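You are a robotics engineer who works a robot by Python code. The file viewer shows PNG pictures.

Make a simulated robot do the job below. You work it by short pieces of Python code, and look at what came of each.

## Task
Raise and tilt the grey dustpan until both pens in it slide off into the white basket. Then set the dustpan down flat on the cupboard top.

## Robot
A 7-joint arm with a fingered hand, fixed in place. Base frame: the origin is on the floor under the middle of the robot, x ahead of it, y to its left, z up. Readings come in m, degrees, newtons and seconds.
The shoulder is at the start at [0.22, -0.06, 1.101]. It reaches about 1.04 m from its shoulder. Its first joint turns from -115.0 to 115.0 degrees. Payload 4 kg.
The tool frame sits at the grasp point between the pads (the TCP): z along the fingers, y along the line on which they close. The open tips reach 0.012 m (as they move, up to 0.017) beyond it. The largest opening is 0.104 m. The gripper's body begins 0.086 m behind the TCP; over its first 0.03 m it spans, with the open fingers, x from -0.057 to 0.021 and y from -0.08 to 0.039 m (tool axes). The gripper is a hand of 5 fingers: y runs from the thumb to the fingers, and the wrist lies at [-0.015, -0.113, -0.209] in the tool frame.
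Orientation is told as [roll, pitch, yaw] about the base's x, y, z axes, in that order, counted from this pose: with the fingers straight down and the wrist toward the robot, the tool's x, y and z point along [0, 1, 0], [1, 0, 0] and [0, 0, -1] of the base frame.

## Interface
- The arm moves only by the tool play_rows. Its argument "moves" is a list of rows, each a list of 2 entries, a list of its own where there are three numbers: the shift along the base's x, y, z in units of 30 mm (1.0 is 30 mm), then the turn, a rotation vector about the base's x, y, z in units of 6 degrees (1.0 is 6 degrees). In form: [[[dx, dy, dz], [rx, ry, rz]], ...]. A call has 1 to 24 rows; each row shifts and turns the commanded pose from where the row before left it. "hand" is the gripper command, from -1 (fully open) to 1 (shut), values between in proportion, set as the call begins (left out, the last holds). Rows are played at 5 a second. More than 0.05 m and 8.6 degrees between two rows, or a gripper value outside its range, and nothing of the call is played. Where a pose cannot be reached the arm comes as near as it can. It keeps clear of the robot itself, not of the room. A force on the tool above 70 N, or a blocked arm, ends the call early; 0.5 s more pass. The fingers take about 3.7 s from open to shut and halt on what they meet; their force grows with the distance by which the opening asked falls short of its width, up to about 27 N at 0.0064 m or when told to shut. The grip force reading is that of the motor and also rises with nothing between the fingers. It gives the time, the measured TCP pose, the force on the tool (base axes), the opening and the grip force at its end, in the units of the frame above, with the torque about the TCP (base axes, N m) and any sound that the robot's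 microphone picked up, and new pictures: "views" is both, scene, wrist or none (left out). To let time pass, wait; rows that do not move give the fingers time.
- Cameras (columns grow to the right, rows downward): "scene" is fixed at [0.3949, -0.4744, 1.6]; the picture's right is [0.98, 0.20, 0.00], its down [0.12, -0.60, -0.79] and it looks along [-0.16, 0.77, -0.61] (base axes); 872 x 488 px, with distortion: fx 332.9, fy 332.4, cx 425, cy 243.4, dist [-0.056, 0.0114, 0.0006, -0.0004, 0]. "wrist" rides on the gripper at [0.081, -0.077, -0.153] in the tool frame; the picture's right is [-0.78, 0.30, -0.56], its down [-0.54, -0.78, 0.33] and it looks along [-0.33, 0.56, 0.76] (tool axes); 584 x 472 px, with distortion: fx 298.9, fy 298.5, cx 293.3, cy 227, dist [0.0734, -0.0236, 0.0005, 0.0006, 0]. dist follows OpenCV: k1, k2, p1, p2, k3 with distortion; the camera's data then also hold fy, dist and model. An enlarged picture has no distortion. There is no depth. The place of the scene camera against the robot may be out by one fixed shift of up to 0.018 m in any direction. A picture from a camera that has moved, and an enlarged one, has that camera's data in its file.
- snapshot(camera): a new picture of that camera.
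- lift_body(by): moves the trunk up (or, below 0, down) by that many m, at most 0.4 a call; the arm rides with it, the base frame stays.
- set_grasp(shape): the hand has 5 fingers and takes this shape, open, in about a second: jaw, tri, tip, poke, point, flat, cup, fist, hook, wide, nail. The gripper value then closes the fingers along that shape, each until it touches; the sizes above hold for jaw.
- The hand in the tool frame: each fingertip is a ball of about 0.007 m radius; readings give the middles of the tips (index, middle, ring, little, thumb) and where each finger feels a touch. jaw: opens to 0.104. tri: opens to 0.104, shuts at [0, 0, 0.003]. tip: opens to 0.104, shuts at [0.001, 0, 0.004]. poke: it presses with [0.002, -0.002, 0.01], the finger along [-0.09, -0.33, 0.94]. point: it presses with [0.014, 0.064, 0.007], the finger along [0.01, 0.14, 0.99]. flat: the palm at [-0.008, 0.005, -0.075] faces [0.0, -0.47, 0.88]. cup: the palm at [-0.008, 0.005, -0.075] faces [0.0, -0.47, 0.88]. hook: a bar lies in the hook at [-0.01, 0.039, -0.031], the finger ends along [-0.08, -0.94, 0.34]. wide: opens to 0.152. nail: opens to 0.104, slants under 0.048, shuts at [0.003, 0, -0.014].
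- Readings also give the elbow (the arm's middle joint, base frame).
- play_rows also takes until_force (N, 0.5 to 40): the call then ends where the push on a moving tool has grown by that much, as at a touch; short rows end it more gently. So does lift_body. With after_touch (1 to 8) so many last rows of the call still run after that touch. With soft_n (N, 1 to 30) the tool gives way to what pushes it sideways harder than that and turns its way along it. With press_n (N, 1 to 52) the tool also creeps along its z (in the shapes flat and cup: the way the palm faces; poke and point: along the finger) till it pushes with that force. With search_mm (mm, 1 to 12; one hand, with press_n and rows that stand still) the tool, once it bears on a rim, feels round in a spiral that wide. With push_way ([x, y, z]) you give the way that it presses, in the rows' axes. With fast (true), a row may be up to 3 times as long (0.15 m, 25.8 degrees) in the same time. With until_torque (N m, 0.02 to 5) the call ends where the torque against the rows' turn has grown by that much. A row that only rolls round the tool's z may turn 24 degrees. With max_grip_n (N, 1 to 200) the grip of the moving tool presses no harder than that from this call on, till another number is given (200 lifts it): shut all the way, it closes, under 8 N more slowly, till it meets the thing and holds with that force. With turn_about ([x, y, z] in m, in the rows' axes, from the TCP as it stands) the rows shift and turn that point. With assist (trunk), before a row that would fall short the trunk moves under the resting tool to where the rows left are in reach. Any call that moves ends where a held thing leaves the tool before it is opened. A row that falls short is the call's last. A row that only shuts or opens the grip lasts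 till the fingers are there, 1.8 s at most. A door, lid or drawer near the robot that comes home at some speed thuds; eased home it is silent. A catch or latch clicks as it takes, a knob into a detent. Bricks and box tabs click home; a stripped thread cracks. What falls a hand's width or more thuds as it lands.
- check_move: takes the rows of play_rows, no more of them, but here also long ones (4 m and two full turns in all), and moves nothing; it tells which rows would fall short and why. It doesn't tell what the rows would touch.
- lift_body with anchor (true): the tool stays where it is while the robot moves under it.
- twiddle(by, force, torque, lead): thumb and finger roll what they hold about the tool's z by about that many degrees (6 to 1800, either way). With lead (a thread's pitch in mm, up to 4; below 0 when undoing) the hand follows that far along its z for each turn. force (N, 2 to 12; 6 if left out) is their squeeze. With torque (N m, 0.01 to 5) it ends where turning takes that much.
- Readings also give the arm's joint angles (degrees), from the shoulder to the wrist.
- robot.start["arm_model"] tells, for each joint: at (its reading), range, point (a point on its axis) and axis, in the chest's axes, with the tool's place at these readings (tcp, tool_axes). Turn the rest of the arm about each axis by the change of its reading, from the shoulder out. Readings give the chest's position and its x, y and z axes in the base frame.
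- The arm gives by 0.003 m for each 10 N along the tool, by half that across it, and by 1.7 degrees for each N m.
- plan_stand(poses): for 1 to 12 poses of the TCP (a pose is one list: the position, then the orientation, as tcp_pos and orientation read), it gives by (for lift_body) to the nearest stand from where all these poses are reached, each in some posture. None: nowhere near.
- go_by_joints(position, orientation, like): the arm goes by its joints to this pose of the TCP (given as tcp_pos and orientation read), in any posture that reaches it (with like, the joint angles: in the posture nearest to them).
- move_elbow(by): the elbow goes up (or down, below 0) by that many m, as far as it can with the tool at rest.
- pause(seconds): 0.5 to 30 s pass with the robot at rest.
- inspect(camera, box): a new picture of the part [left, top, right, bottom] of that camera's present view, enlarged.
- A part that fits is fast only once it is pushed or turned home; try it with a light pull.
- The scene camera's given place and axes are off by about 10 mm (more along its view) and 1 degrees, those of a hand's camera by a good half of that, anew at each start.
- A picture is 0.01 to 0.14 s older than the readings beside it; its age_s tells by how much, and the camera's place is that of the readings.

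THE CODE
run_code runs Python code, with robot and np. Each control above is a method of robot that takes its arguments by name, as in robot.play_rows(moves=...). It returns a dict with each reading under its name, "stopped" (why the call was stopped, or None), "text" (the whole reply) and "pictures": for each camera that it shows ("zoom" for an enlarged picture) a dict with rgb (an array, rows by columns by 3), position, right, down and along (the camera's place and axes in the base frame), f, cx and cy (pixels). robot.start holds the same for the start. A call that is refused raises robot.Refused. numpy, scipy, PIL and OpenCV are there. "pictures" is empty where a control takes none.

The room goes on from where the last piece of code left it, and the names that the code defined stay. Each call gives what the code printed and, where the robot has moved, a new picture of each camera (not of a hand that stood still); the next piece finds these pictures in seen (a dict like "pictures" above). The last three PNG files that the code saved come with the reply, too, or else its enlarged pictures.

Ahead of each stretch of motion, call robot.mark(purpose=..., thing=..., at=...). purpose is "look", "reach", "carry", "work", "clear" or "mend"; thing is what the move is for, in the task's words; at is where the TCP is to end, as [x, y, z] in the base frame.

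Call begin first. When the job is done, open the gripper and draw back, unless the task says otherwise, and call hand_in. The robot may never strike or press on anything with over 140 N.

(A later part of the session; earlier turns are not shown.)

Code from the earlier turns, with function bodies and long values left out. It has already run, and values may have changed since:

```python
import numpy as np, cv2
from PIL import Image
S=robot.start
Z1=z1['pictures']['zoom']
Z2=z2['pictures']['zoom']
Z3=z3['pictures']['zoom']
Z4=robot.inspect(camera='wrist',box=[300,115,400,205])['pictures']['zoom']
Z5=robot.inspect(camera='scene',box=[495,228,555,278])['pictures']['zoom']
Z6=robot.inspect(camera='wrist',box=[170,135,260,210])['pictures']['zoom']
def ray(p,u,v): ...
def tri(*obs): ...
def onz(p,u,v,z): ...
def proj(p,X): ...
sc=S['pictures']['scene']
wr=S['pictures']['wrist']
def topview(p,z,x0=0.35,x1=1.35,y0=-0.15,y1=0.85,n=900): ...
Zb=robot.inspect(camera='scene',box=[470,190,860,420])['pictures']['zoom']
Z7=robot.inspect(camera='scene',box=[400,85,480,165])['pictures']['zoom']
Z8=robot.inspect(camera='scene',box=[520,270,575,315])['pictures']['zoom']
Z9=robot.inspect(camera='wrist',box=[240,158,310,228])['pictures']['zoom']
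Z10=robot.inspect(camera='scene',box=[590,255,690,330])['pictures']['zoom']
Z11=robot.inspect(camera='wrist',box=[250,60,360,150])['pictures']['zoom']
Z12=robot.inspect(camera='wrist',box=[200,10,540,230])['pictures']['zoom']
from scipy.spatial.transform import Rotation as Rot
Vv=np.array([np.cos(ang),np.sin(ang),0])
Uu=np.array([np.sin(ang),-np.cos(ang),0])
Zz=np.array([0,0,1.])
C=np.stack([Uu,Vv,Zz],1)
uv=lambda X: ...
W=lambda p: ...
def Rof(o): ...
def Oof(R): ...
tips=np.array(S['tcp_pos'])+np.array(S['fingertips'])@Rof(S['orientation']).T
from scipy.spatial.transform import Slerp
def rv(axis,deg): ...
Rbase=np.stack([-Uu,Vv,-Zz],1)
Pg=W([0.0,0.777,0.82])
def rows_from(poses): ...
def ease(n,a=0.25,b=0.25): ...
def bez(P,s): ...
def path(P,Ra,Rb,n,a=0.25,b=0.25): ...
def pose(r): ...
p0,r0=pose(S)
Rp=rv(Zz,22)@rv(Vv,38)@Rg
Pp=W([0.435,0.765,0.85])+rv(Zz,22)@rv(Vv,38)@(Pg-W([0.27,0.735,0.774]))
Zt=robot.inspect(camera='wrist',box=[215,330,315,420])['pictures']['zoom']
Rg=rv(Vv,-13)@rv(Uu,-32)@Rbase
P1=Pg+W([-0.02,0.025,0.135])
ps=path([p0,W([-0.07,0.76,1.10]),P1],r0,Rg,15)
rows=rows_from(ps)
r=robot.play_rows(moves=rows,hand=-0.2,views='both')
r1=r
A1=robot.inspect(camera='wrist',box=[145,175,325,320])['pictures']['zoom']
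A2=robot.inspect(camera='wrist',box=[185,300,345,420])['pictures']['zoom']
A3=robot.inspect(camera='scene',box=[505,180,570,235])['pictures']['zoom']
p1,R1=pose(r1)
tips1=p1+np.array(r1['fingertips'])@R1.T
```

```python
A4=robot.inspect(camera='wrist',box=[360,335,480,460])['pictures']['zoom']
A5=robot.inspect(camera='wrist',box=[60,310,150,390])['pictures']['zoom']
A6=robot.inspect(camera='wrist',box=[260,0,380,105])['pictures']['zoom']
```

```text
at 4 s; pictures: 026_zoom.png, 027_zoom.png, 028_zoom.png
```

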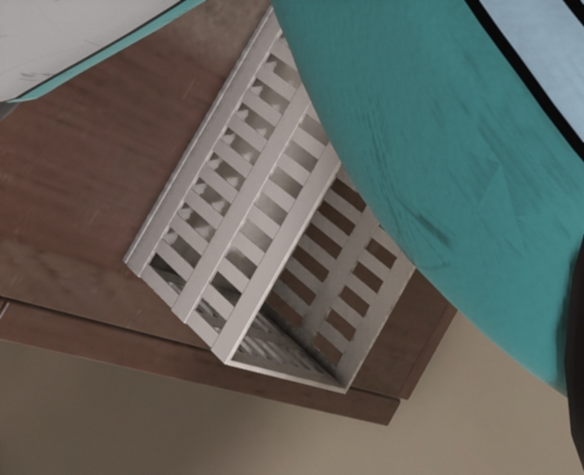

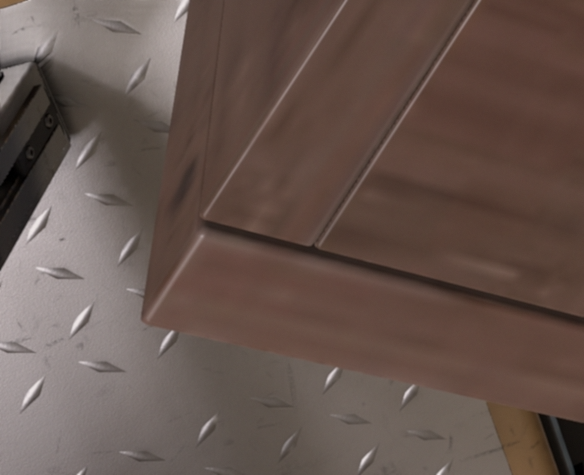

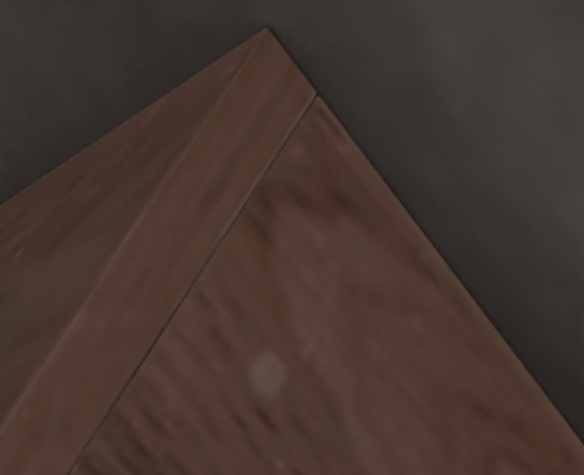

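```python
from scipy.optimize import least_squares
def kind(p): return 0 if np.allclose(p['position'],sc['position'],atol=2e-3) else 1
def corr(p,x):
    k=kind(p);w=x[6*k:6*k+3];t=x[6*k+3:6*k+6]
    R=np.stack([p['right'],p['down'],p['along']],1)
    R2=R@Rot.from_rotvec(w).as_matrix()
    q=dict(p);q['position']=p['position']+R@t;q['right'],q['down'],q['along']=R2.T
    return q
obs={
'hole':[(Z5,283,105),(Z6,117,225),(A1,95,227)],
'bt_far':[(Z5,716,177),(Z3,202,61)],
'bt_near':[(Z5,259,401),(Z9,142,424),(A2,82,362)],
'bb_near':[(Z1,211,284),(Z9,80,473),(A2,43,257)],
'bb_far':[(Z3,177,102),(A1,528,39)],
'lip_far':[(Z10,164,214),(Z11,163,402)],
'lip_near':[(Z1,426,456),(A2,489,376)],
'c_front':[(Z5,25,348),(A5,201,217)],
'c_front2':[(Z5,55,373),(A5,315,245)],
'c_back':[(Z5,720,28),(A6,267,28),(wr,147,75)],
'c_back2':[(Z5,750,46),(A6,317,94)],
'spot':[(Z5,716,117),(A6,268,375)],
'bA':[(Z2,416,124),(Z4,204,156)],
'bB':[(Z2,580,232),(Z4,325,157)],
'bC':[(Z2,443,350),(A4,347,392)],
'bD':[(Z2,279,224),(A4,225,364)],
'bDb':[(Z2,250,278),(A4,124,261)],
'blue':[(Z8,531,109),(Z9,210,74)],
'red':[(Z8,575,123),(Z9,232,58)],
'hend':[(Z6,67,238),(A1,38,197)],
'knee_near':[(Z8,106,78),(Z9,268,400),(A2,224,391)],
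}
known=[(Z7,tips[4],286,375,.002),(Zt,tips[4],228,288,.002),(Z9,tips[0],503,312,.002),
(A1,tips1[0],489,170,.002),(A1,tips1[1],549,208,.002),(A2,tips1[4],285,178,.002),
(A3,tips1[0],395,390,.002),(A3,tips1[1],427,403,.002),(A3,tips1[2],464,404,.002),(A3,tips1[3],510,385,.002),(A3,tips1[4],290,346,.002)]
def solve():
    names=list(obs)
    x0=np.r_[np.zeros(12),np.concatenate([tri(*obs[n])[0] for n in names])]
    def res(x):
        X=dict(zip(names,x[12:].reshape(-1,3)));out=[]
        for n in names:
            for p,a,b in obs[n]:
                out+=list((proj(corr(p,x),X[n])[0]-[a,b])/np.hypot(1.2,0.001*p['f']))
        for p,P,a,b,s in known:
            out+=list((proj(corr(p,x),P)[0]-[a,b])/(s*p['f']/np.linalg.norm(P-p['position'])))
        out+=list(x[0:3]/np.radians(.8))+list(x[3:6]/[.01,.01,.015])+list(x[6:9]/np.radians(.5))+list(x[9:12]/[.005,.005,.008])
        for grp in (['c_front','c_front2','c_back','c_back2','spot','bb_near','bb_far','lip_far','lip_near','bDb'],['bA','bB','bC','bD'],['bt_far','bt_near','knee_near']):
            z=np.array([X[g][2] for g in grp]);out+=list((z-z.mean())/.001)
        return np.array(out)
    s=least_squares(res,x0,loss='soft_l1',x_scale=0.01)
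    X=dict(zip(names,s.x[12:].reshape(-1,3)))
    sd=np.sqrt(np.diag(np.linalg.inv(s.jac.T@s.jac)))[12:].reshape(-1,3)
    print('cost',s.cost,len(s.fun),'max',np.abs(s.fun).max())
    print(np.degrees(s.x[0:3]),s.x[3:6],np.degrees(s.x[6:9]),s.x[9:12])
    for n,d in zip(names,sd): print(n,uv(X[n]),d)
    return s.x[:12],X
cal,X=solve()
cc=lambda p:corr(p,cal)
```

```text
cost 8.958064944773952 145 max 1.5302006006394515
[ 1.195  -0.1966 -0.1965] [0.0021 0.0045 0.0028] [0.3276 0.0015 0.4584] [ 0.0047  0.0035 -0.003 ]
hole [-0.0646  0.77    0.8601] [0.0008 0.001  0.0013]
bt_far [0.0471 0.8917 0.8476] [0.0014 0.0014 0.0013]
bt_near [0.0489 0.65   0.8477] [0.0011 0.0012 0.001 ]
bb_near [0.0489 0.6497 0.8003] [0.0012 0.0012 0.0012]
bb_far [0.0463 0.8909 0.8003] [0.0013 0.0011 0.0014]
lip_far [0.2601 0.8936 0.7999] [0.0019 0.0017 0.0014]
lip_near [0.262  0.6521 0.8003] [0.002  0.0017 0.0012]
c_front [-0.0588  0.6411  0.8   ] [0.0009 0.0013 0.0012]
c_front2 [-0.0412  0.6414  0.7999] [0.0009 0.0013 0.0012]
c_back [-0.0611  1.0383  0.8   ] [0.0016 0.0012 0.0014]
c_back2 [-0.044   1.0381  0.8002] [0.0016 0.0012 0.0014]
spot [-0.0169  0.9838  0.8002] [0.0013 0.0011 0.0013]
bA [0.3933 0.8332 0.8582] [0.0025 0.0019 0.0016]
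bB [0.5019 0.8338 0.858 ] [0.0029 0.0022 0.0016]
bC [0.5024 0.675  0.8584] [0.0031 0.0023 0.0013]
bD [0.3939 0.6736 0.8586] [0.0026 0.0021 0.0013]
bDb [0.3932 0.674  0.8007] [0.0026 0.002  0.0013]
blue [0.154  0.7926 0.8076] [0.0016 0.0014 0.0016]
red [0.1663 0.7987 0.8081] [0.0016 0.0014 0.0017]
hend [-0.0785  0.7693  0.8541] [0.0008 0.001  0.0015]
knee_near [0.0987 0.6508 0.8478] [0.0014 0.0013 0.0011]
at 4 s; pictures: none, as the robot has not moved
```

```python
sil=[(A1,200,222),(A1,290,267),(A1,370,305),(A1,170,304),(A1,250,344),(A1,320,374),(A1,130,193),(A1,100,270),
(Z6,190,201),(Z6,250,197),(Z6,350,198),(Z6,190,271),(Z6,250,274),(Z6,350,271),(Z6,140,200),(Z6,140,273),
(Z5,370,157),(Z5,420,197),(Z5,480,243),(Z5,325,199),(Z5,375,239),(Z5,440,292),(Z5,325,122),(Z5,282,160)]
def hres(x):
    a=W([0,x[0],x[1]]);d=W([1,x[2],x[3]]);out=[]
    for p,s,t in sil:
        o,e=ray(cc(p),s,t);n=np.cross(e,d);n/=np.linalg.norm(n);out.append(abs((a-o)@n)-x[4])
    return np.array(out)
h=least_squares(hres,[0.77,0.845,0,-0.08,0.012]);print(h.x,h.fun*1000)
print('pen tips',[uv(onz(cc(A2),*p,0.8075)) for p in [(309,335),(342,329)]])
print('glass top',uv(tri((cc(Z10),598,227),(cc(Z11),427,227))[0]),'bottom',uv(tri((cc(Z10),522,350),(cc(Z11),335,320))[0]))
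zg=tri((cc(Z10),598,227),(cc(Z11),427,227))[0][2]
print('glass rim',[uv(onz(cc(Z10),*p,zg)) for p in [(501,205),(545,257),(600,281),(660,287),(695,255),(550,167)]])
print('spray leaf',uv(tri((cc(Z10),262,190),(cc(Z11),208,328))[0]),'G',uv(tri((cc(Z10),204,42),(cc(Z11),180,243))[0]),'label tl',uv(tri((cc(Z10),206,10),(cc(Z11),179,206))[0]))
print('spray base',[uv(onz(cc(Z10),*p,0.802)) for p in [(158,155),(190,188),(240,218),(300,240),(335,235)]])
print('bottle cap',uv(tri((cc(Zb),263,48),(cc(Z12),115,106))[0]))
print('lamp top',uv(tri((cc(Zb),767,152),(cc(Z12),540,166))[0]),'shade mid',uv(tri((cc(Zb),672,258),(cc(Z12),478,237))[0]))
print('finger DIP',(tri((cc(A1),511,101),(cc(A3),394,352))[0]-p1)@R1)
```

```text
[ 0.7705  0.8458  0.0103 -0.0936  0.0117] [ 0.1098  0.3356  1.1126 -0.3743  0.8891  0.7863 -1.4073 -1.1352 -0.4035  0.8979  0.6202 -0.6007  0.9292  0.9186 -0.0952 -0.4091 -0.3604 -0.3719  0.189
  0.2002 -0.0928 -0.1765 -0.6489 -0.9127]
pen tips [array([0.1557, 0.6523, 0.8075]), array([0.1682, 0.6577, 0.8075])]
glass top [0.4171 0.9546 0.888 ] bottom [0.4172 0.9546 0.8017]
glass rim [array([0.384 , 0.9315, 0.888 ]), array([0.4139, 0.9139, 0.888 ]), array([0.4358, 0.9197, 0.888 ]), array([0.4528, 0.9392, 0.888 ]), array([0.4513, 0.9747, 0.888 ]), array([0.3827, 0.9787, 0.888 ])]
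spray leaf [0.2882 0.9249 0.8237] G [0.2301 0.9285 0.8831] label tl [0.2222 0.936  0.8976]
spray base [array([0.2313, 0.9293, 0.802 ]), array([0.2568, 0.9204, 0.802 ]), array([0.2853, 0.9221, 0.802 ]), array([0.3124, 0.9338, 0.802 ]), array([0.3203, 0.953 , 0.802 ])]
bottle cap [0.1067 0.9587 1.012 ]
lamp top [0.6402 0.7779 1.2367] shade mid [0.6438 0.7371 1.1306]
finger DIP [ 0.0155  0.0431 -0.0121]
at 4 s; pictures: none, as the robot has not moved
```

```python
Rg=rv(Zz,0.5)@rv(Vv,5.3)@rv(Uu,-32)@rv(Vv,6)@Rbase
ug=-0.017
Hc=W([ug,0.7705+0.0103*ug,0.8458-0.0936*ug])
Pg=Hc+0.0025*Rg[:,2]
print(uv(Pg),Oof(Rg))
hp=np.vstack([r1['fingertips'],[[-0.054,0.04,-0.028],[-0.057,0.036,-0.045],[-0.054,0.028,-0.028]]])
print(uv(Pg+hp@Rg.T))
n=10
ss=ease(n,0.25,0.45)
sl=Slerp([0,1],Rot.from_matrix([R1,Rg]))
ps=[(bez([p1,Pg-0.055*Rg[:,2],Pg],s),sl(min(1,s/0.7)).as_matrix()) for s in ss]
for p,R in ps: print(uv(p),uv(p+R@hp[4]),uv(p+R@hp[2]),uv(p+R@hp[5]))
rows=rows_from(ps)
print(robot.check_move(moves=rows)['text'])
for yaw in (15,25):
  for t in (25,35,45):
    Q=rv(Zz,yaw)@rv(Vv,t)
    Pp=W([0.43,0.748,0.868])+Q@(Pg-W([0.261,0.7255,0.80]))
    print(yaw,t,uv(Pp),'wrist',uv(Pp+Q@Rg@[-0.015,-0.113,-0.209]),robot.check_move(moves=rows_from([(p1,R1),(Pg,Rg),(Pg+W([0.02,-0.03,0.1]),Rg),(Pp,Q@Rg)]))['text'].split('\n')[0])
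```

```text
[-0.0174  0.769   0.8453] [12.2427 31.8471 48.1034]
[[-0.0266  0.7993  0.8223]
 [-0.0093  0.7999  0.82  ]
 [ 0.0068  0.8006  0.819 ]
 [ 0.0255  0.8075  0.8267]
 [-0.0162  0.7342  0.8634]
 [ 0.0383  0.8152  0.8377]
 [ 0.0445  0.8206  0.8534]
 [ 0.039   0.805   0.8441]]
[-0.0206  0.8002  0.9548] [-0.0252  0.7653  0.9723] [0.0108 0.8329 0.9398] [0.0316 0.8488 0.9694]
[-0.0198  0.8     0.9509] [-0.0242  0.7652  0.9685] [0.0113 0.8327 0.9354] [0.0327 0.8485 0.9646]
[-0.0178  0.7993  0.9395] [-0.0214  0.7645  0.9573] [0.0127 0.8318 0.9224] [0.0357 0.8474 0.9504]
[-0.0152  0.797   0.9212] [-0.0176  0.7622  0.9392] [0.0139 0.8292 0.9015] [0.0395 0.8447 0.9273]
[-0.0137  0.7935  0.9038] [-0.0148  0.7587  0.9219] [0.0139 0.8255 0.8815] [0.0418 0.8406 0.905 ]
[-0.0132  0.7887  0.8871] [-0.013   0.7539  0.9052] [0.0126 0.8205 0.8625] [0.0426 0.8353 0.8835]
[-0.0138  0.7827  0.8713] [-0.0126  0.7479  0.8894] [0.0104 0.8143 0.845 ] [0.0419 0.8289 0.8637]
[-0.015   0.7772  0.8596] [-0.0138  0.7424  0.8777] [0.0093 0.8088 0.8333] [0.0408 0.8234 0.852 ]
[-0.0162  0.7728  0.8516] [-0.015   0.738   0.8696] [0.008  0.8044 0.8252] [0.0395 0.819  0.844 ]
[-0.0171  0.77    0.8469] [-0.0159  0.7352  0.8649] [0.0071 0.8015 0.8205] [0.0386 0.8162 0.8393]
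[-0.0174  0.769   0.8453] [-0.0162  0.7342  0.8634] [0.0068 0.8006 0.819 ] [0.0383 0.8152 0.8377]
every row is in reach
fingertips at the last pose, as now bent (base frame): [[0.555, 0.578, 0.823], [0.566, 0.566, 0.819], [0.579, 0.555, 0.82], [0.596, 0.547, 0.826], [0.516, 0.525, 0.863]]
15 25 [0.1935 0.7297 1.0267] wrist [0.3349 0.782  1.211 ] every row is in reach
15 35 [0.2235 0.7377 1.0648] wrist [0.3936 0.7978 1.2202] every row is in reach
15 45 [0.2595 0.7474 1.0969] wrist [0.453  0.8137 1.2187] every row is in reach
25 25 [0.2003 0.6889 1.0267] wrist [0.3304 0.765  1.211 ] every row is in reach
25 35 [0.2285 0.702  1.0648] wrist [0.3855 0.7907 1.2202] every row is in reach
25 45 [0.2622 0.7178 1.0969] wrist [0.4413 0.8167 1.2187] every row is in reach
at 4 s; pictures: scene, wrist
```

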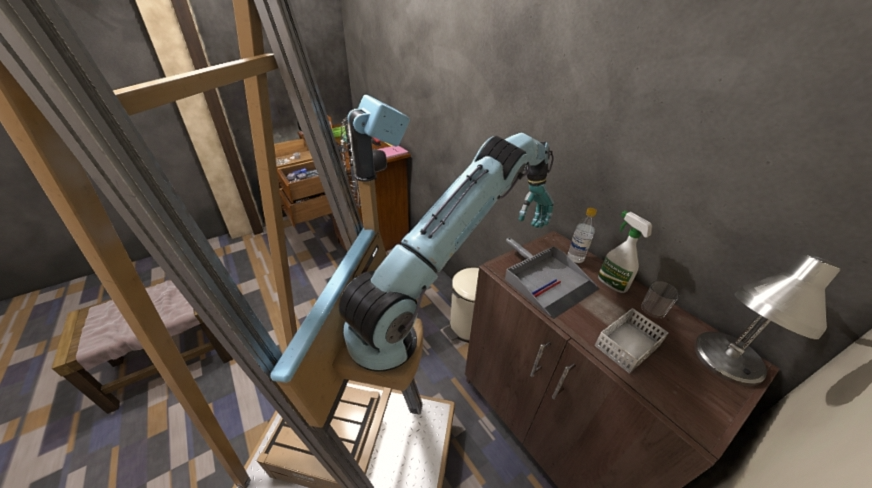

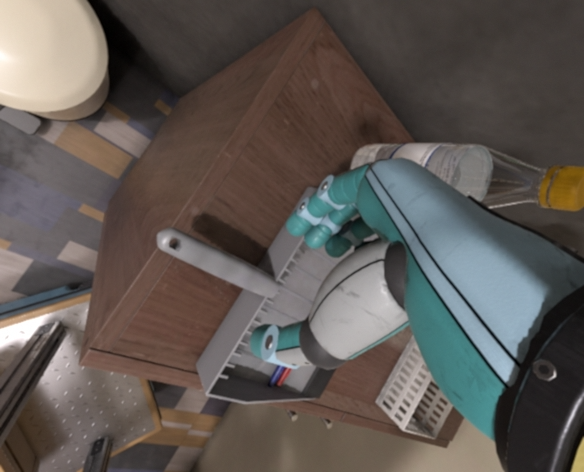

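```python
ps=[(bez([p1,Pg-0.055*Rg[:,2]-0.01*Uu,Pg],s),sl(min(1,s/0.75)).as_matrix()) for s in ss]
r=robot.play_rows(moves=rows_from(ps),hand=-0.02,views='both')
print(r['text']);r2=r
p2,R2=pose(r2)
print(uv(p2),uv(Pg))
B1=robot.inspect(camera='wrist',box=[170,140,420,380])['pictures']['zoom']
B2=robot.inspect(camera='scene',box=[492,210,572,275])['pictures']['zoom']
```

```text
clock: 6.5
tcp_pos: [0.5399, 0.5498, 0.8449]
orientation: [12.3, 31.7, 48.5]
ft_force: [-0.7, 0.2, -0.3]
wrist_torque: [0.04, -0.02, 0.03]
opening: 0.0527
grip_force: 0.1
shape: jaw
fingertips: [[0.0064, 0.0336, 0.0042], [-0.0109, 0.0337, 0.0043], [-0.0266, 0.0334, 0.0001], [-0.0427, 0.0356, -0.012], [0.0003, -0.0341, 0.0029]]
joint angles: [-41.2, 60.6, 29.1, 74.8, -23.9, 42.9, 30.2]
elbow: [0.4994, 0.2055, 1.2766]
joints allow a turn about the tool's z of: [80.0, -100.0]
trunk travel left (down, up): [-0.636, 0.274]
chest position: [0.2212, 0.0015, 1.0992]
chest axes: [[1.0, -0.0001, -0.0009], [0.0001, 1.0, -0.0008], [0.0009, 0.0008, 1.0]]
[-0.0164  0.7704  0.8449] [-0.0174  0.769   0.8453]
at 7 s; pictures: scene, wrist, 038_zoom.png, 039_zoom.png
```

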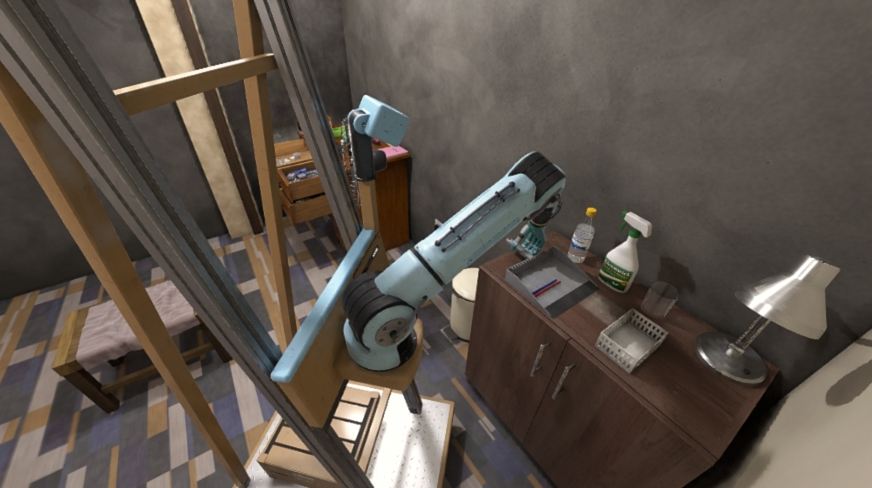

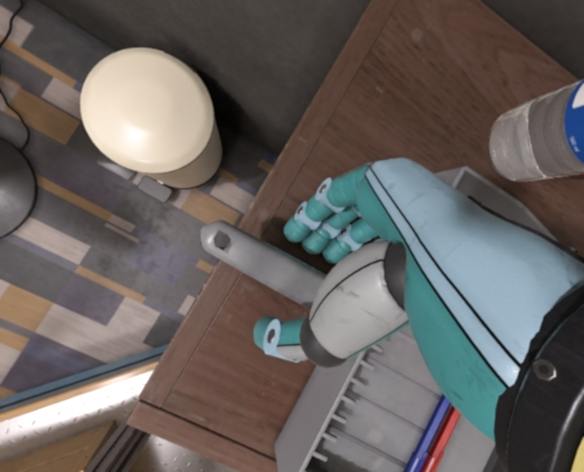

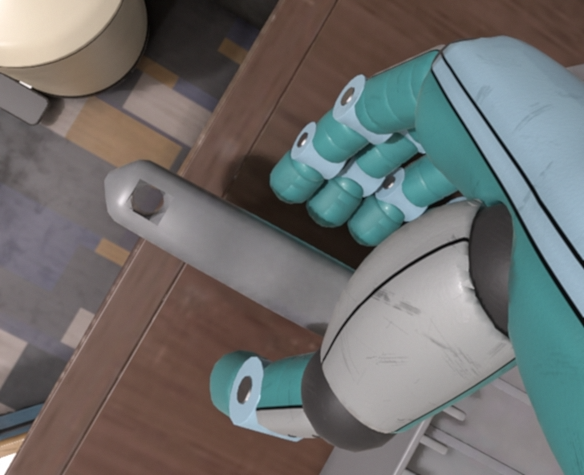

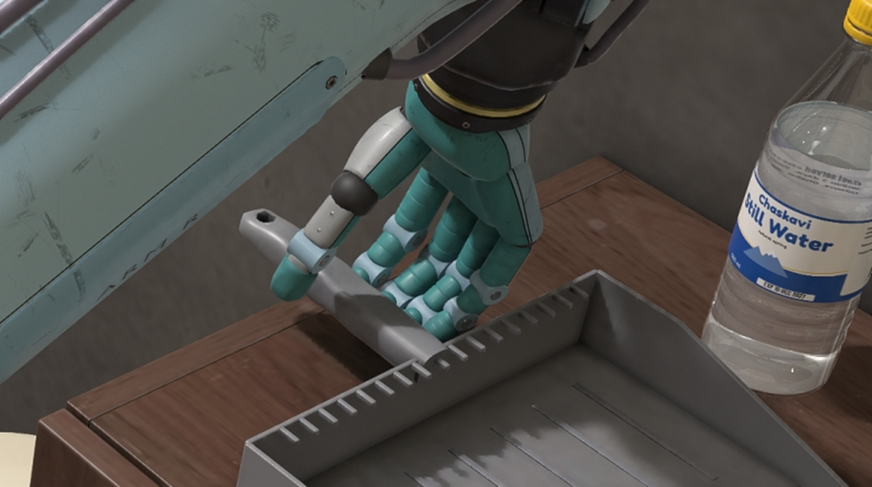

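```python
w2=r2['pictures']['wrist']
print('pred hole',proj(cc(B1),X['hole']),'c_front',proj(cc(w2),X['c_front']),'bt_far',proj(cc(w2),X['bt_far']))
tips2=p2+np.array(r2['fingertips'])@R2.T
print(proj(cc(B2),tips2[4]))
obs['hole'].append((B1,147,200));obs['c_front'].append((w2,139.5,399));obs['bt_far'].append((w2,466,166.5))
known.append((B2,tips2[4],289,285,.002))
cal,X=solve()
h=least_squares(hres,[0.77,0.845,0,-0.08,0.012]);print(h.x)
for u_ in (-0.023,-0.017,0.01,0.026):
    print((W([u_,h.x[0]+h.x[2]*u_,h.x[1]+h.x[3]*u_])-p2)@R2)
```

```text
pred hole [[140.8902 202.1475]] c_front [[135.178 397.667]] bt_far [[464.5635 166.5675]]
[[293.5594 285.3704]]
cost 15.227359741199862 153 max 2.802076143244429
[ 1.1307 -0.3278 -0.2521] [0.0046 0.0042 0.0004] [0.4023 0.116  0.3245] [ 0.0039  0.0043 -0.002 ]
hole [-0.0638  0.7699  0.859 ] [0.0008 0.0009 0.0013]
bt_far [0.0476 0.8916 0.8471] [0.0013 0.0012 0.0012]
bt_near [0.0498 0.65   0.8471] [0.001  0.0011 0.0009]
bb_near [0.0499 0.6496 0.7997] [0.0011 0.0012 0.0011]
bb_far [0.0467 0.8906 0.7996] [0.0013 0.0011 0.0013]
lip_far [0.2609 0.8941 0.7993] [0.0019 0.0017 0.0013]
lip_near [0.263  0.6526 0.7997] [0.0018 0.0016 0.0011]
c_front [-0.0576  0.6407  0.7992] [0.0008 0.0012 0.0011]
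c_front2 [-0.0402  0.6411  0.7993] [0.0009 0.0012 0.0011]
c_back [-0.0612  1.0376  0.7993] [0.0016 0.0012 0.0013]
c_back2 [-0.044   1.0376  0.7995] [0.0015 0.0012 0.0013]
spot [-0.0168  0.9834  0.7995] [0.0013 0.0011 0.0013]
bA [0.3943 0.8341 0.858 ] [0.0023 0.0019 0.0015]
bB [0.5031 0.8348 0.8578] [0.0027 0.0021 0.0016]
bC [0.5038 0.6761 0.8579] [0.0028 0.0022 0.0012]
bD [0.395  0.6744 0.8581] [0.0024 0.0021 0.0012]
bDb [0.3945 0.6748 0.8001] [0.0024 0.002  0.0012]
blue [0.1548 0.7927 0.8072] [0.0015 0.0013 0.0016]
red [0.1672 0.7988 0.8077] [0.0016 0.0013 0.0016]
hend [-0.0779  0.7687  0.8536] [0.0008 0.0009 0.0015]
knee_near [0.0996 0.6509 0.8472] [0.0012 0.0012 0.001 ]
[ 0.7702  0.8455  0.0133 -0.0933  0.0116]
[ 0.0069 -0.0015 -0.0008]
[ 0.0009 -0.0015 -0.0014]
[-0.026  -0.0015 -0.0043]
[-0.042  -0.0016 -0.0059]
at 7 s; pictures: none, as the robot has not moved
```

```python
still=[[0,0,0],[0,0,0]]
r=robot.play_rows(moves=[still]*3,hand=1,views='both')
print(r['text']);r3=r
p3,R3=pose(r3)
C1=robot.inspect(camera='wrist',box=[170,140,420,380])['pictures']['zoom']
C2=robot.inspect(camera='scene',box=[490,215,620,325])['pictures']['zoom']
```

```text
clock: 9.1
tcp_pos: [0.5397, 0.5499, 0.8446]
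orientation: [12.3, 31.8, 48.5]
ft_force: [-0.8, -0.9, 0.4]
mean force: [-0.06, 0.08, -0.02]
wrist_torque: [-0.03, -0.03, 0.02]
opening: 0.0064
grip_force: 27.2
shape: jaw
fingertips: [[0.0021, 0.0089, 0.0032], [-0.0106, 0.0037, 0.0017], [-0.0266, 0.0094, -0.0012], [-0.0423, 0.0108, -0.0131], [0.0002, 0.0021, -0.0027]]
touch: [[0.0034, 0.0193, -0.0279], -, -, -, [-0.0018, -0.008, -0.0328]]
joint angles: [-41.2, 60.6, 29.1, 74.8, -23.9, 43.0, 30.2]
elbow: [0.4979, 0.212, 1.2786]
joints allow a turn about the tool's z of: [80.0, -100.0]
trunk travel left (down, up): [-0.636, 0.274]
chest position: [0.2212, 0.0015, 1.0992]
chest axes: [[1.0, 0.0, -0.001], [0.0, 1.0, -0.0009], [0.001, 0.0009, 1.0]]
at 9 s; pictures: scene, wrist, 042_zoom.png, 043_zoom.png
```

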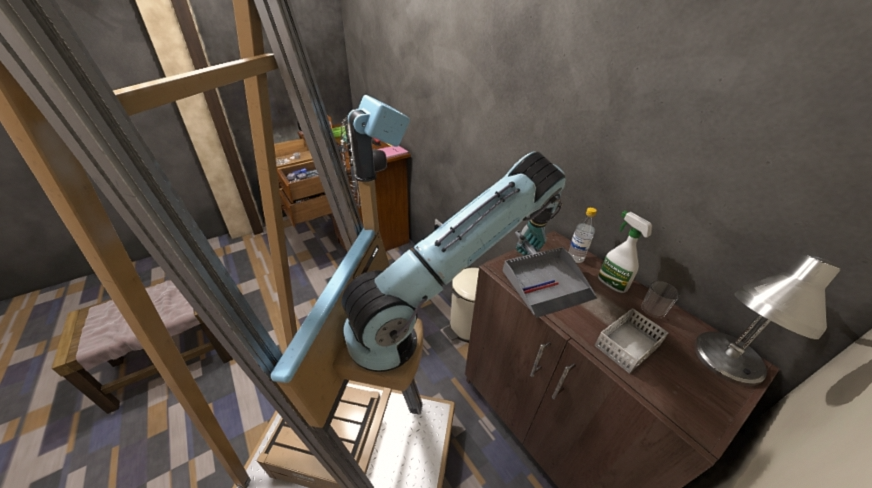

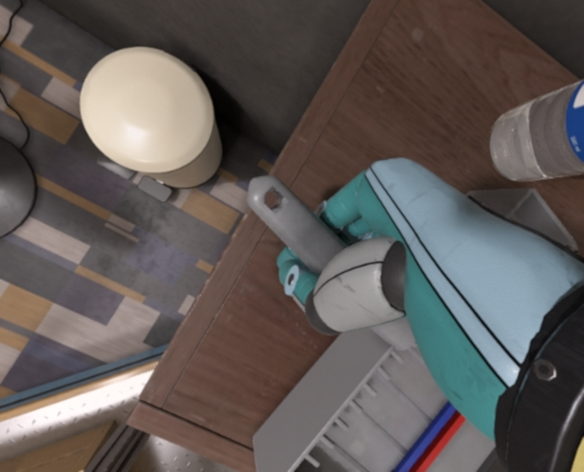

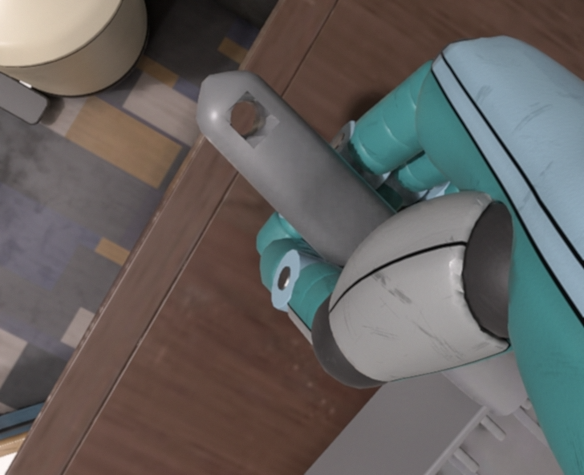

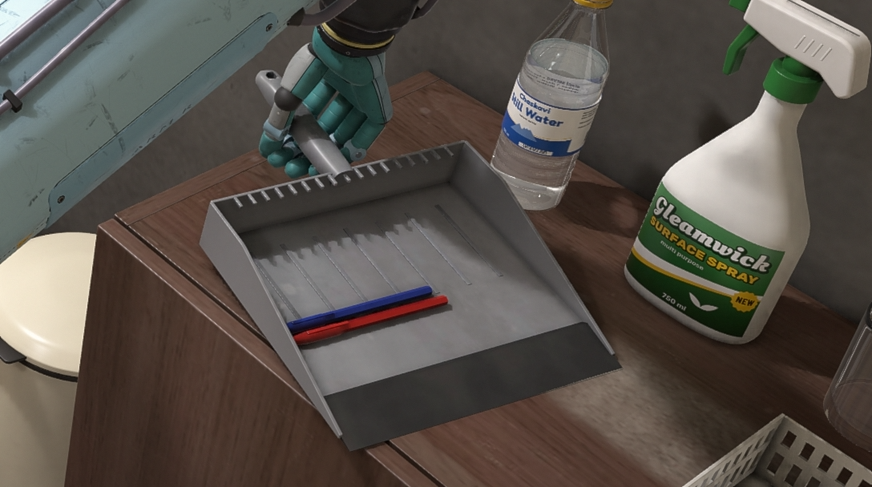

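```python
w3=r3['pictures']['wrist']
O=W([0.0485,0.7715,0.7997])   # pan origin: back wall, bottom, middle
Cp=rv(Zz,0.5)@C
M={k:(X[k]-O)@Cp for k in ['hole','bt_far','bt_near','bb_near','bb_far','lip_far','lip_near','knee_near','hend','blue','red']}
print(M)
def fitpan(ob,x0=None):
    def res(x):
        R=Cp@Rot.from_rotvec(x[3:]).as_matrix();out=[]
        for p,k,a,b in ob:
            out+=list((proj(cc(p),x[:3]+R@M[k])[0]-[a,b])/np.hypot(1.2,0.002*p['f']))
        return np.array(out)
    s=least_squares(res,np.r_[O,0,0,0] if x0 is None else x0,loss='soft_l1',x_scale=0.01)
    R=Cp@Rot.from_rotvec(s.x[3:]).as_matrix()
    print('res',np.abs(s.fun).max(),'origin',uv(s.x[:3]),'yaw,pitch,roll',Rot.from_matrix(C.T@R).as_euler('ZYX',degrees=True))
    for k in ['bb_near','bb_far','lip_near','lip_far','hole']: print(k,uv(s.x[:3]+R@M[k]))
    return s.x[:3],R
o3,Q3=fitpan([(C2,'bt_near',210,201),(C2,'bt_far',465,140),(C2,'bb_near',200,243),(C2,'lip_near',350,451),(C2,'lip_far',621,367),(C2,'hole',271,75),(C2,'knee_near',239,233),(C1,'hole',249,119),(w3,'bt_far',533,190),(w3,'bb_near',253,437)])
def handle_in_tool(o,Q,p,R):
    for d in (0.01,0.025,0.04,0.065,0.09,0.12):
        print(d,(o+Q@[-d,0,0.0413+0.0933*d]-p)@R)
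handle_in_tool(o3,Q3,p3,R3)
C3=robot.inspect(camera='scene',box=[505,220,555,262])['pictures']['zoom']
```

```text
{'hole': array([-0.1123, -0.0006,  0.0593]), 'bt_far': array([0.0001, 0.1201, 0.0474]), 'bt_near': array([ 0.0002, -0.1215,  0.0474]), 'bb_near': array([ 0.0003, -0.1219, -0.    ]), 'bb_far': array([-0.0007,  0.1191, -0.0001]), 'lip_far': array([ 0.2134,  0.1207, -0.0004]), 'lip_near': array([ 0.2135, -0.1208, -0.    ]), 'knee_near': array([ 0.05  , -0.121 ,  0.0475]), 'hend': array([-0.1264, -0.0017,  0.0539]), 'blue': array([0.1065, 0.0203, 0.0075]), 'red': array([0.1189, 0.0263, 0.008 ])}
res 4.352632639840764 origin [0.0513 0.7779 0.8167] yaw,pitch,roll [-13.2756   4.9748   0.0253]
bb_near [0.0236 0.6592 0.8166]
bb_far [0.0779 0.894  0.8167]
lip_near [0.2305 0.6115 0.7981]
lip_far [0.2859 0.8466 0.7979]
hole [-0.0528  0.8018  0.8856]
0.01 [-0.0576 -0.0041 -0.0281]
0.025 [-0.0428 -0.0018 -0.0296]
0.04 [-0.028   0.0006 -0.0311]
0.065 [-0.0033  0.0045 -0.0336]
0.09 [ 0.0213  0.0085 -0.0361]
0.12 [ 0.0509  0.0132 -0.0392]
at 9 s; pictures: 045_zoom.png
```

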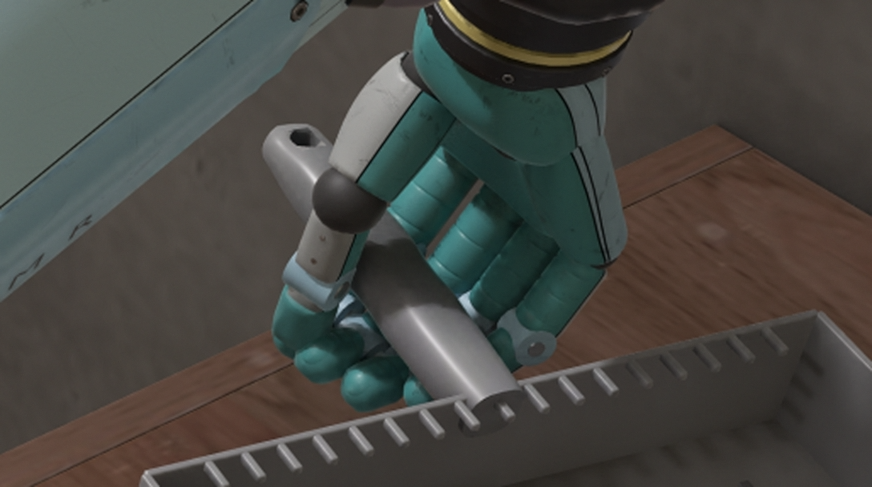

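```python
Rl=rv(Q3[:,1],-8)@R3
Pl=p3+[0,0,0.022]
robot.mark(purpose='carry',thing='grey dustpan',at=W([0.17,0.66,0.92]).round(3).tolist())
r=robot.play_rows(moves=rows_from(path([p3,Pl],R3,Rl,5,0.4,0.4)),views='both')
print(r['text']);r4=r
p4,R4=pose(r4)
D1=robot.inspect(camera='wrist',box=[170,140,420,380])['pictures']['zoom']
D2=robot.inspect(camera='scene',box=[490,205,620,315])['pictures']['zoom']
def pan_at(p,R,ref):
    pr,Rr,o,Q=ref
    T=R@Rr.T
    return p+T@(o-pr),T@Q
ref3=(p3,R3,o3,Q3)
o,Q=pan_at(p4,R4,ref3)
for k in M: print(k,proj(cc(D2),o+Q@M[k])[0].round())
```

```text
clock: 10.7
tcp_pos: [0.5391, 0.5499, 0.8667]
orientation: [3.0, 33.9, 43.4]
ft_force: [-0.1, 0.7, -2.5]
wrist_torque: [0.05, 0.05, 0.09]
opening: 0.0001
grip_force: 27.4
shape: jaw
fingertips: [[0.0081, 0.0058, 0.0043], [-0.0109, -0.0004, 0.0006], [-0.0268, 0.0049, -0.0016], [-0.0429, 0.0105, -0.0121], [0.0004, 0.0025, -0.002]]
touch: [-, -, -, [-0.0477, 0.0126, -0.0253], [0.0006, -0.0127, -0.0412]]
joint angles: [-46.5, 59.3, 25.1, 70.3, -25.7, 51.9, 33.4]
elbow: [0.4705, 0.2329, 1.285]
joints allow a turn about the tool's z of: [70.0, -100.0]
trunk travel left (down, up): [-0.636, 0.274]
chest position: [0.2213, 0.0016, 1.0992]
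chest axes: [[1.0, 0.0, -0.001], [0.0, 1.0, -0.0009], [0.001, 0.0009, 1.0]]
hole [272. 102.]
bt_far [472. 154.]
bt_near [214. 214.]
bb_near [207. 262.]
bb_far [458. 200.]
lip_far [653. 359.]
lip_near [370. 440.]
knee_near [249. 249.]
hend [261. 100.]
blue [444. 294.]
red [461. 301.]
at 11 s; pictures: scene, wrist, 047_zoom.png, 048_zoom.png
```

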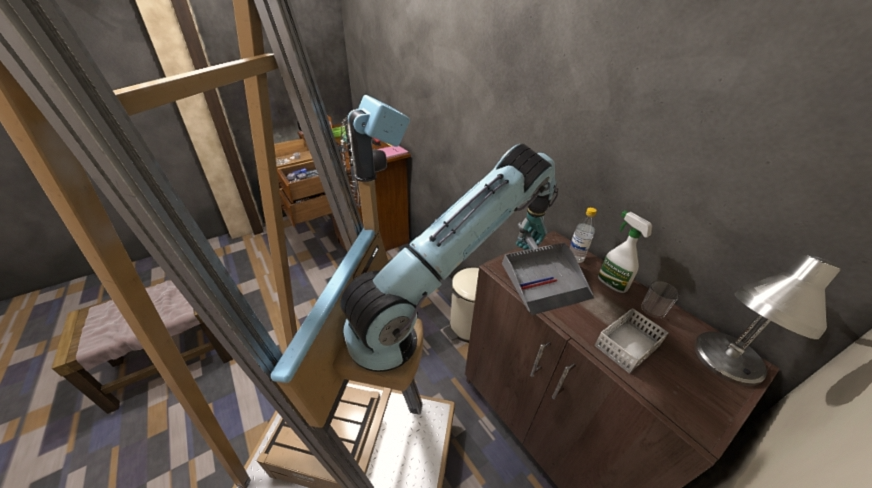

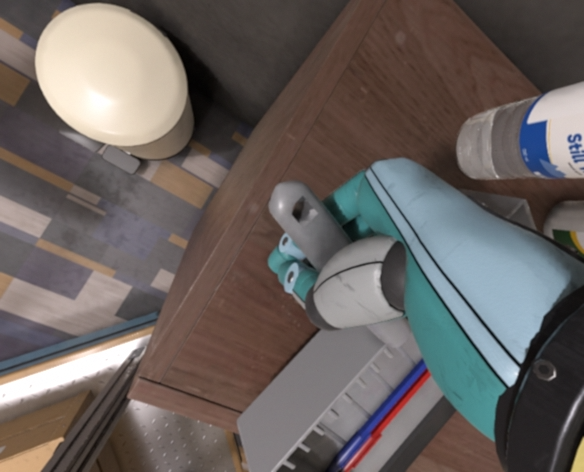

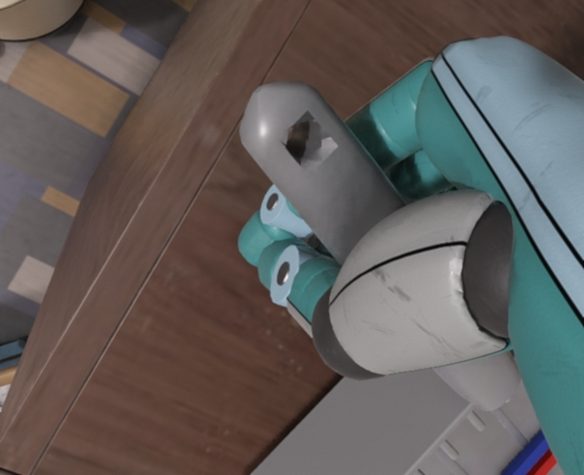

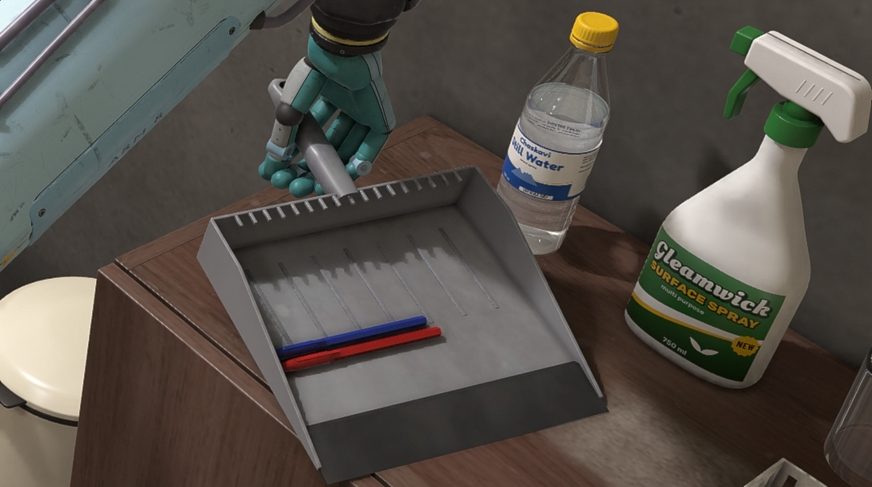

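```python
w4=r4['pictures']['wrist']
o4,Q4=fitpan([(D2,'bt_near',212,217),(D2,'bt_far',477,165),(D2,'bb_near',197,257),(D2,'lip_near',327,484),(D2,'lip_far',607,411),(D2,'hole',281,85),(D2,'knee_near',236,254),(D1,'hole',311,140),(w4,'bt_far',526,200),(w4,'bb_near',237,421)])
handle_in_tool(o4,Q4,p4,R4)
D3=robot.inspect(camera='scene',box=[505,212,555,256])['pictures']['zoom']
D4=robot.inspect(camera='scene',box=[520,275,605,322])['pictures']['zoom']
D5=robot.inspect(camera='wrist',box=[225,310,480,472])['pictures']['zoom']
```

```text
res 4.210211796431686 origin [0.0447 0.7796 0.8417] yaw,pitch,roll [-15.6516  11.8215  -0.2314]
bb_near [0.0121 0.6621 0.8421]
bb_far [0.076  0.8945 0.8413]
lip_near [0.2134 0.6069 0.7984]
lip_far [0.2782 0.8395 0.7971]
hole [-0.0496  0.8056  0.9228]
0.01 [-0.0593 -0.001  -0.0246]
0.025 [-0.0451 -0.0004 -0.0296]
0.04 [-0.0309  0.0001 -0.0346]
0.065 [-0.0072  0.0011 -0.0429]
0.09 [ 0.0165  0.002  -0.0513]
0.12 [ 0.0449  0.0032 -0.0613]
at 11 s; pictures: 050_zoom.png, 051_zoom.png, 052_zoom.png
```

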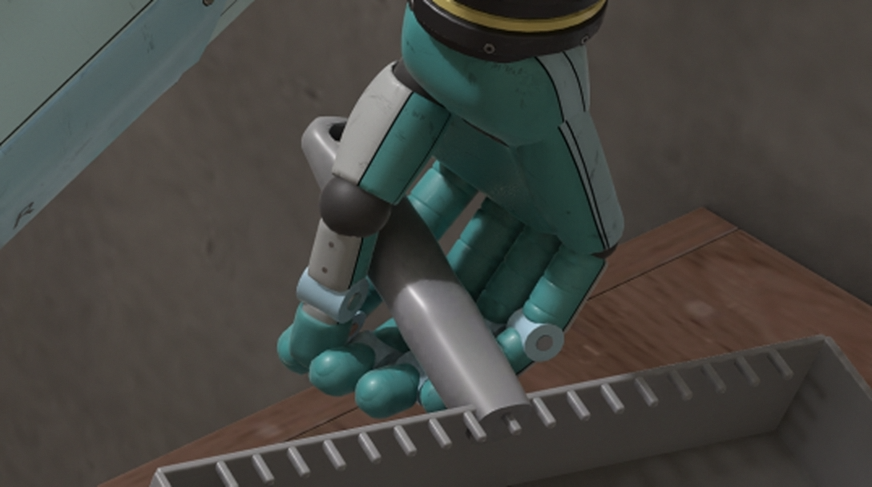

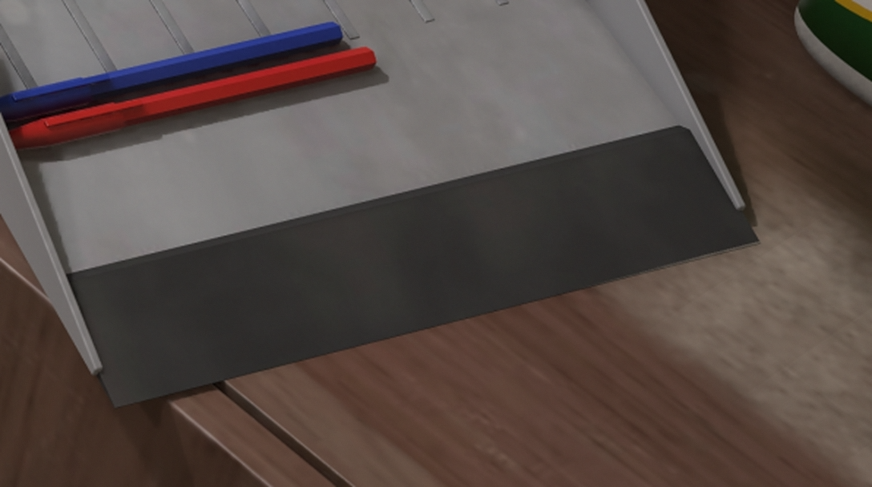

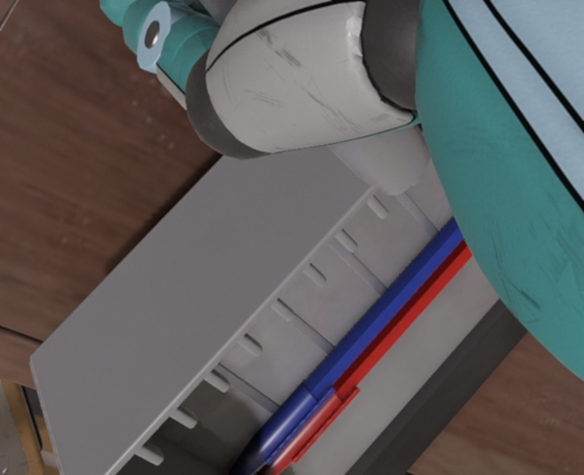

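```python
lipm=np.array([0.2135,0,0])
yaw4=Rot.from_matrix(C.T@Q4).as_euler('ZYX',degrees=True)[0]
Qf=rv(Zz,yaw4)@C
L=o4+Q4@lipm;L[2]=0.7997
of=L-Qf@lipm
hpt=lambda d:np.array([-d,0,0.0413+0.0933*d])
Rd=rv(Zz,-2)@rv(Q3[:,1],1)@R3
Pd=of+Qf@hpt(0.065)-Rd@[-0.005,0.004,-0.035]
print(uv(Pd),uv(p3),uv(p4))
Pd[2]=max(Pd[2],0.8265)
print(uv(Pd+np.array(r4['fingertips'])@Rd.T))
robot.mark(purpose='mend',thing='grey dustpan',at=Pd.round(4).tolist())
r=robot.play_rows(moves=rows_from(path([p4,Pd],R4,Rd,6,0.3,0.5)),views='both')
print(r['text']);r5=r
p5,R5=pose(r5)
E1=robot.inspect(camera='wrist',box=[170,140,420,380])['pictures']['zoom']
E2=robot.inspect(camera='scene',box=[490,215,620,325])['pictures']['zoom']
```

```text
[-0.0343  0.7771  0.8211] [-0.0166  0.7703  0.8446] [-0.017   0.7699  0.8667]
[[-0.0433  0.7805  0.8215]
 [-0.0237  0.7757  0.8241]
 [-0.0079  0.7802  0.82  ]
 [ 0.0097  0.7892  0.8226]
 [-0.0343  0.7803  0.8269]]
clock: 12.5
tcp_pos: [0.5316, 0.5661, 0.8266]
orientation: [13.5, 31.6, 46.7]
ft_force: [-0.2, 0.7, -0.4]
wrist_torque: [-0.09, 0.01, -0.12]
opening: 0.0001
grip_force: 26.9
shape: jaw
fingertips: [[0.0075, 0.007, 0.0046], [-0.0096, -0.001, 0.0026], [-0.0269, 0.0004, -0.0022], [-0.0416, 0.0062, -0.0116], [0.0014, 0.0043, -0.0022]]
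touch: [[0.0116, 0.0154, -0.0449], -, -, -, [0.0006, -0.0167, -0.0494]]
joint angles: [-43.1, 63.0, 28.0, 72.4, -23.0, 41.8, 32.3]
elbow: [0.4918, 0.2235, 1.2619]
joints allow a turn about the tool's z of: [80.0, -90.0]
trunk travel left (down, up): [-0.636, 0.274]
chest position: [0.2212, 0.0015, 1.0992]
chest axes: [[1.0, 0.0, -0.001], [0.0, 1.0, -0.0009], [0.001, 0.0009, 1.0]]
at 13 s; pictures: scene, wrist, 054_zoom.png, 055_zoom.png
```

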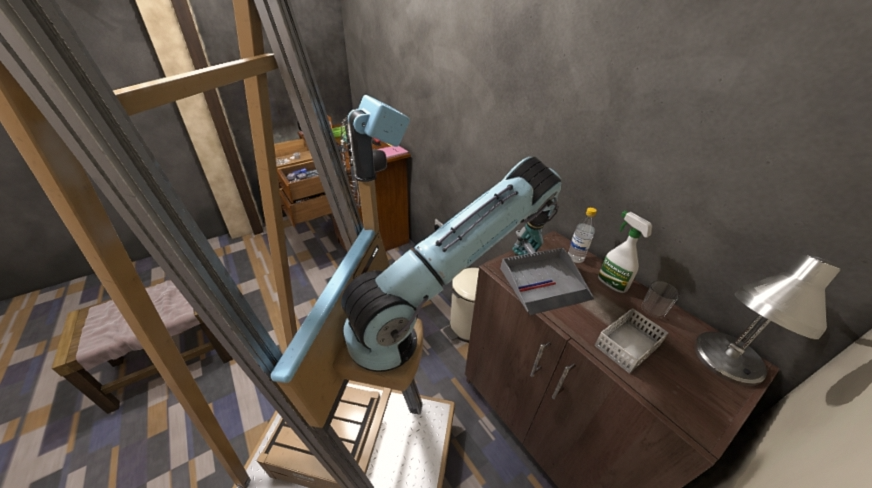

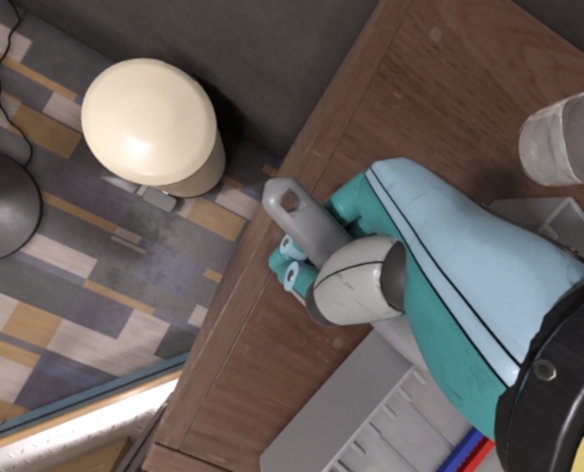

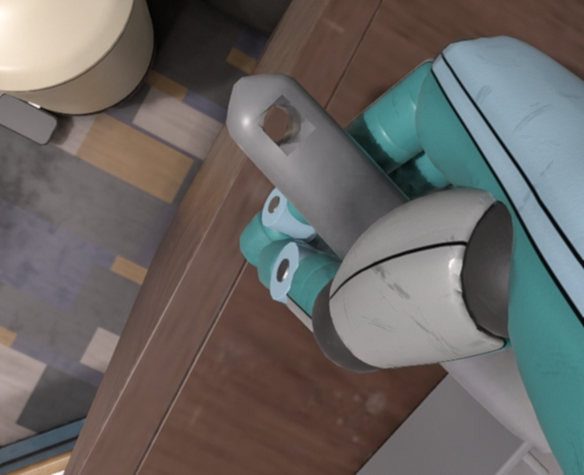

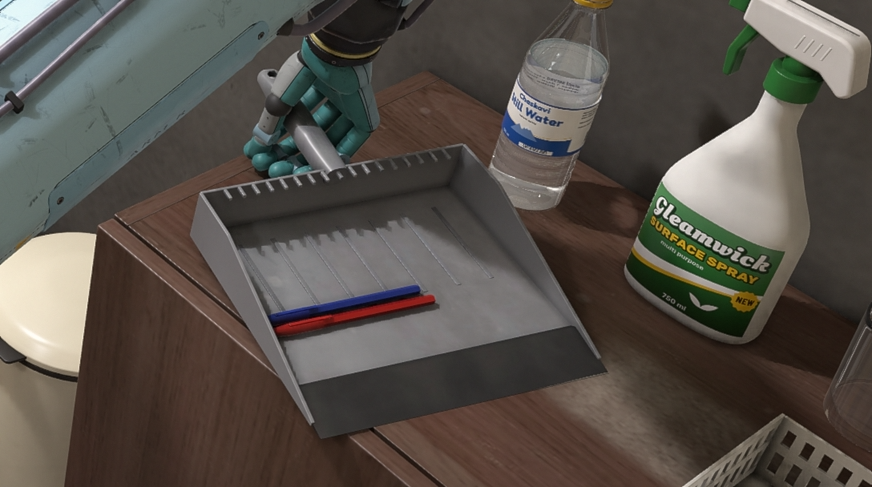

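```python
w5=r5['pictures']['wrist']
o5,Q5=fitpan([(E2,'bt_near',200,192),(E2,'bt_far',464,144),(E2,'bb_near',191,233),(E2,'lip_near',321,439),(E2,'lip_far',607,372),(E2,'hole',273,73),(E1,'hole',282,125),(w5,'bt_far',571,196)])
handle_in_tool(o5,Q5,p5,R5)
E3=robot.inspect(camera='scene',box=[503,220,553,262])['pictures']['zoom']
```

```text
res 0.5418237003647657 origin [0.0425 0.7805 0.8141] yaw,pitch,roll [-16.5974   4.492   -0.5485]
bb_near [0.008  0.6636 0.8153]
bb_far [0.0757 0.8949 0.8129]
lip_near [0.212  0.604  0.7985]
lip_far [0.2808 0.8355 0.7959]
hole [-0.0604  0.8111  0.8821]
0.01 [-0.0618 -0.0125 -0.0436]
0.025 [-0.0471 -0.0097 -0.045 ]
0.04 [-0.0323 -0.0069 -0.0463]
0.065 [-0.0078 -0.0023 -0.0485]
0.09 [ 0.0168  0.0023 -0.0507]
0.12 [ 0.0463  0.0079 -0.0533]
at 13 s; pictures: 057_zoom.png
```

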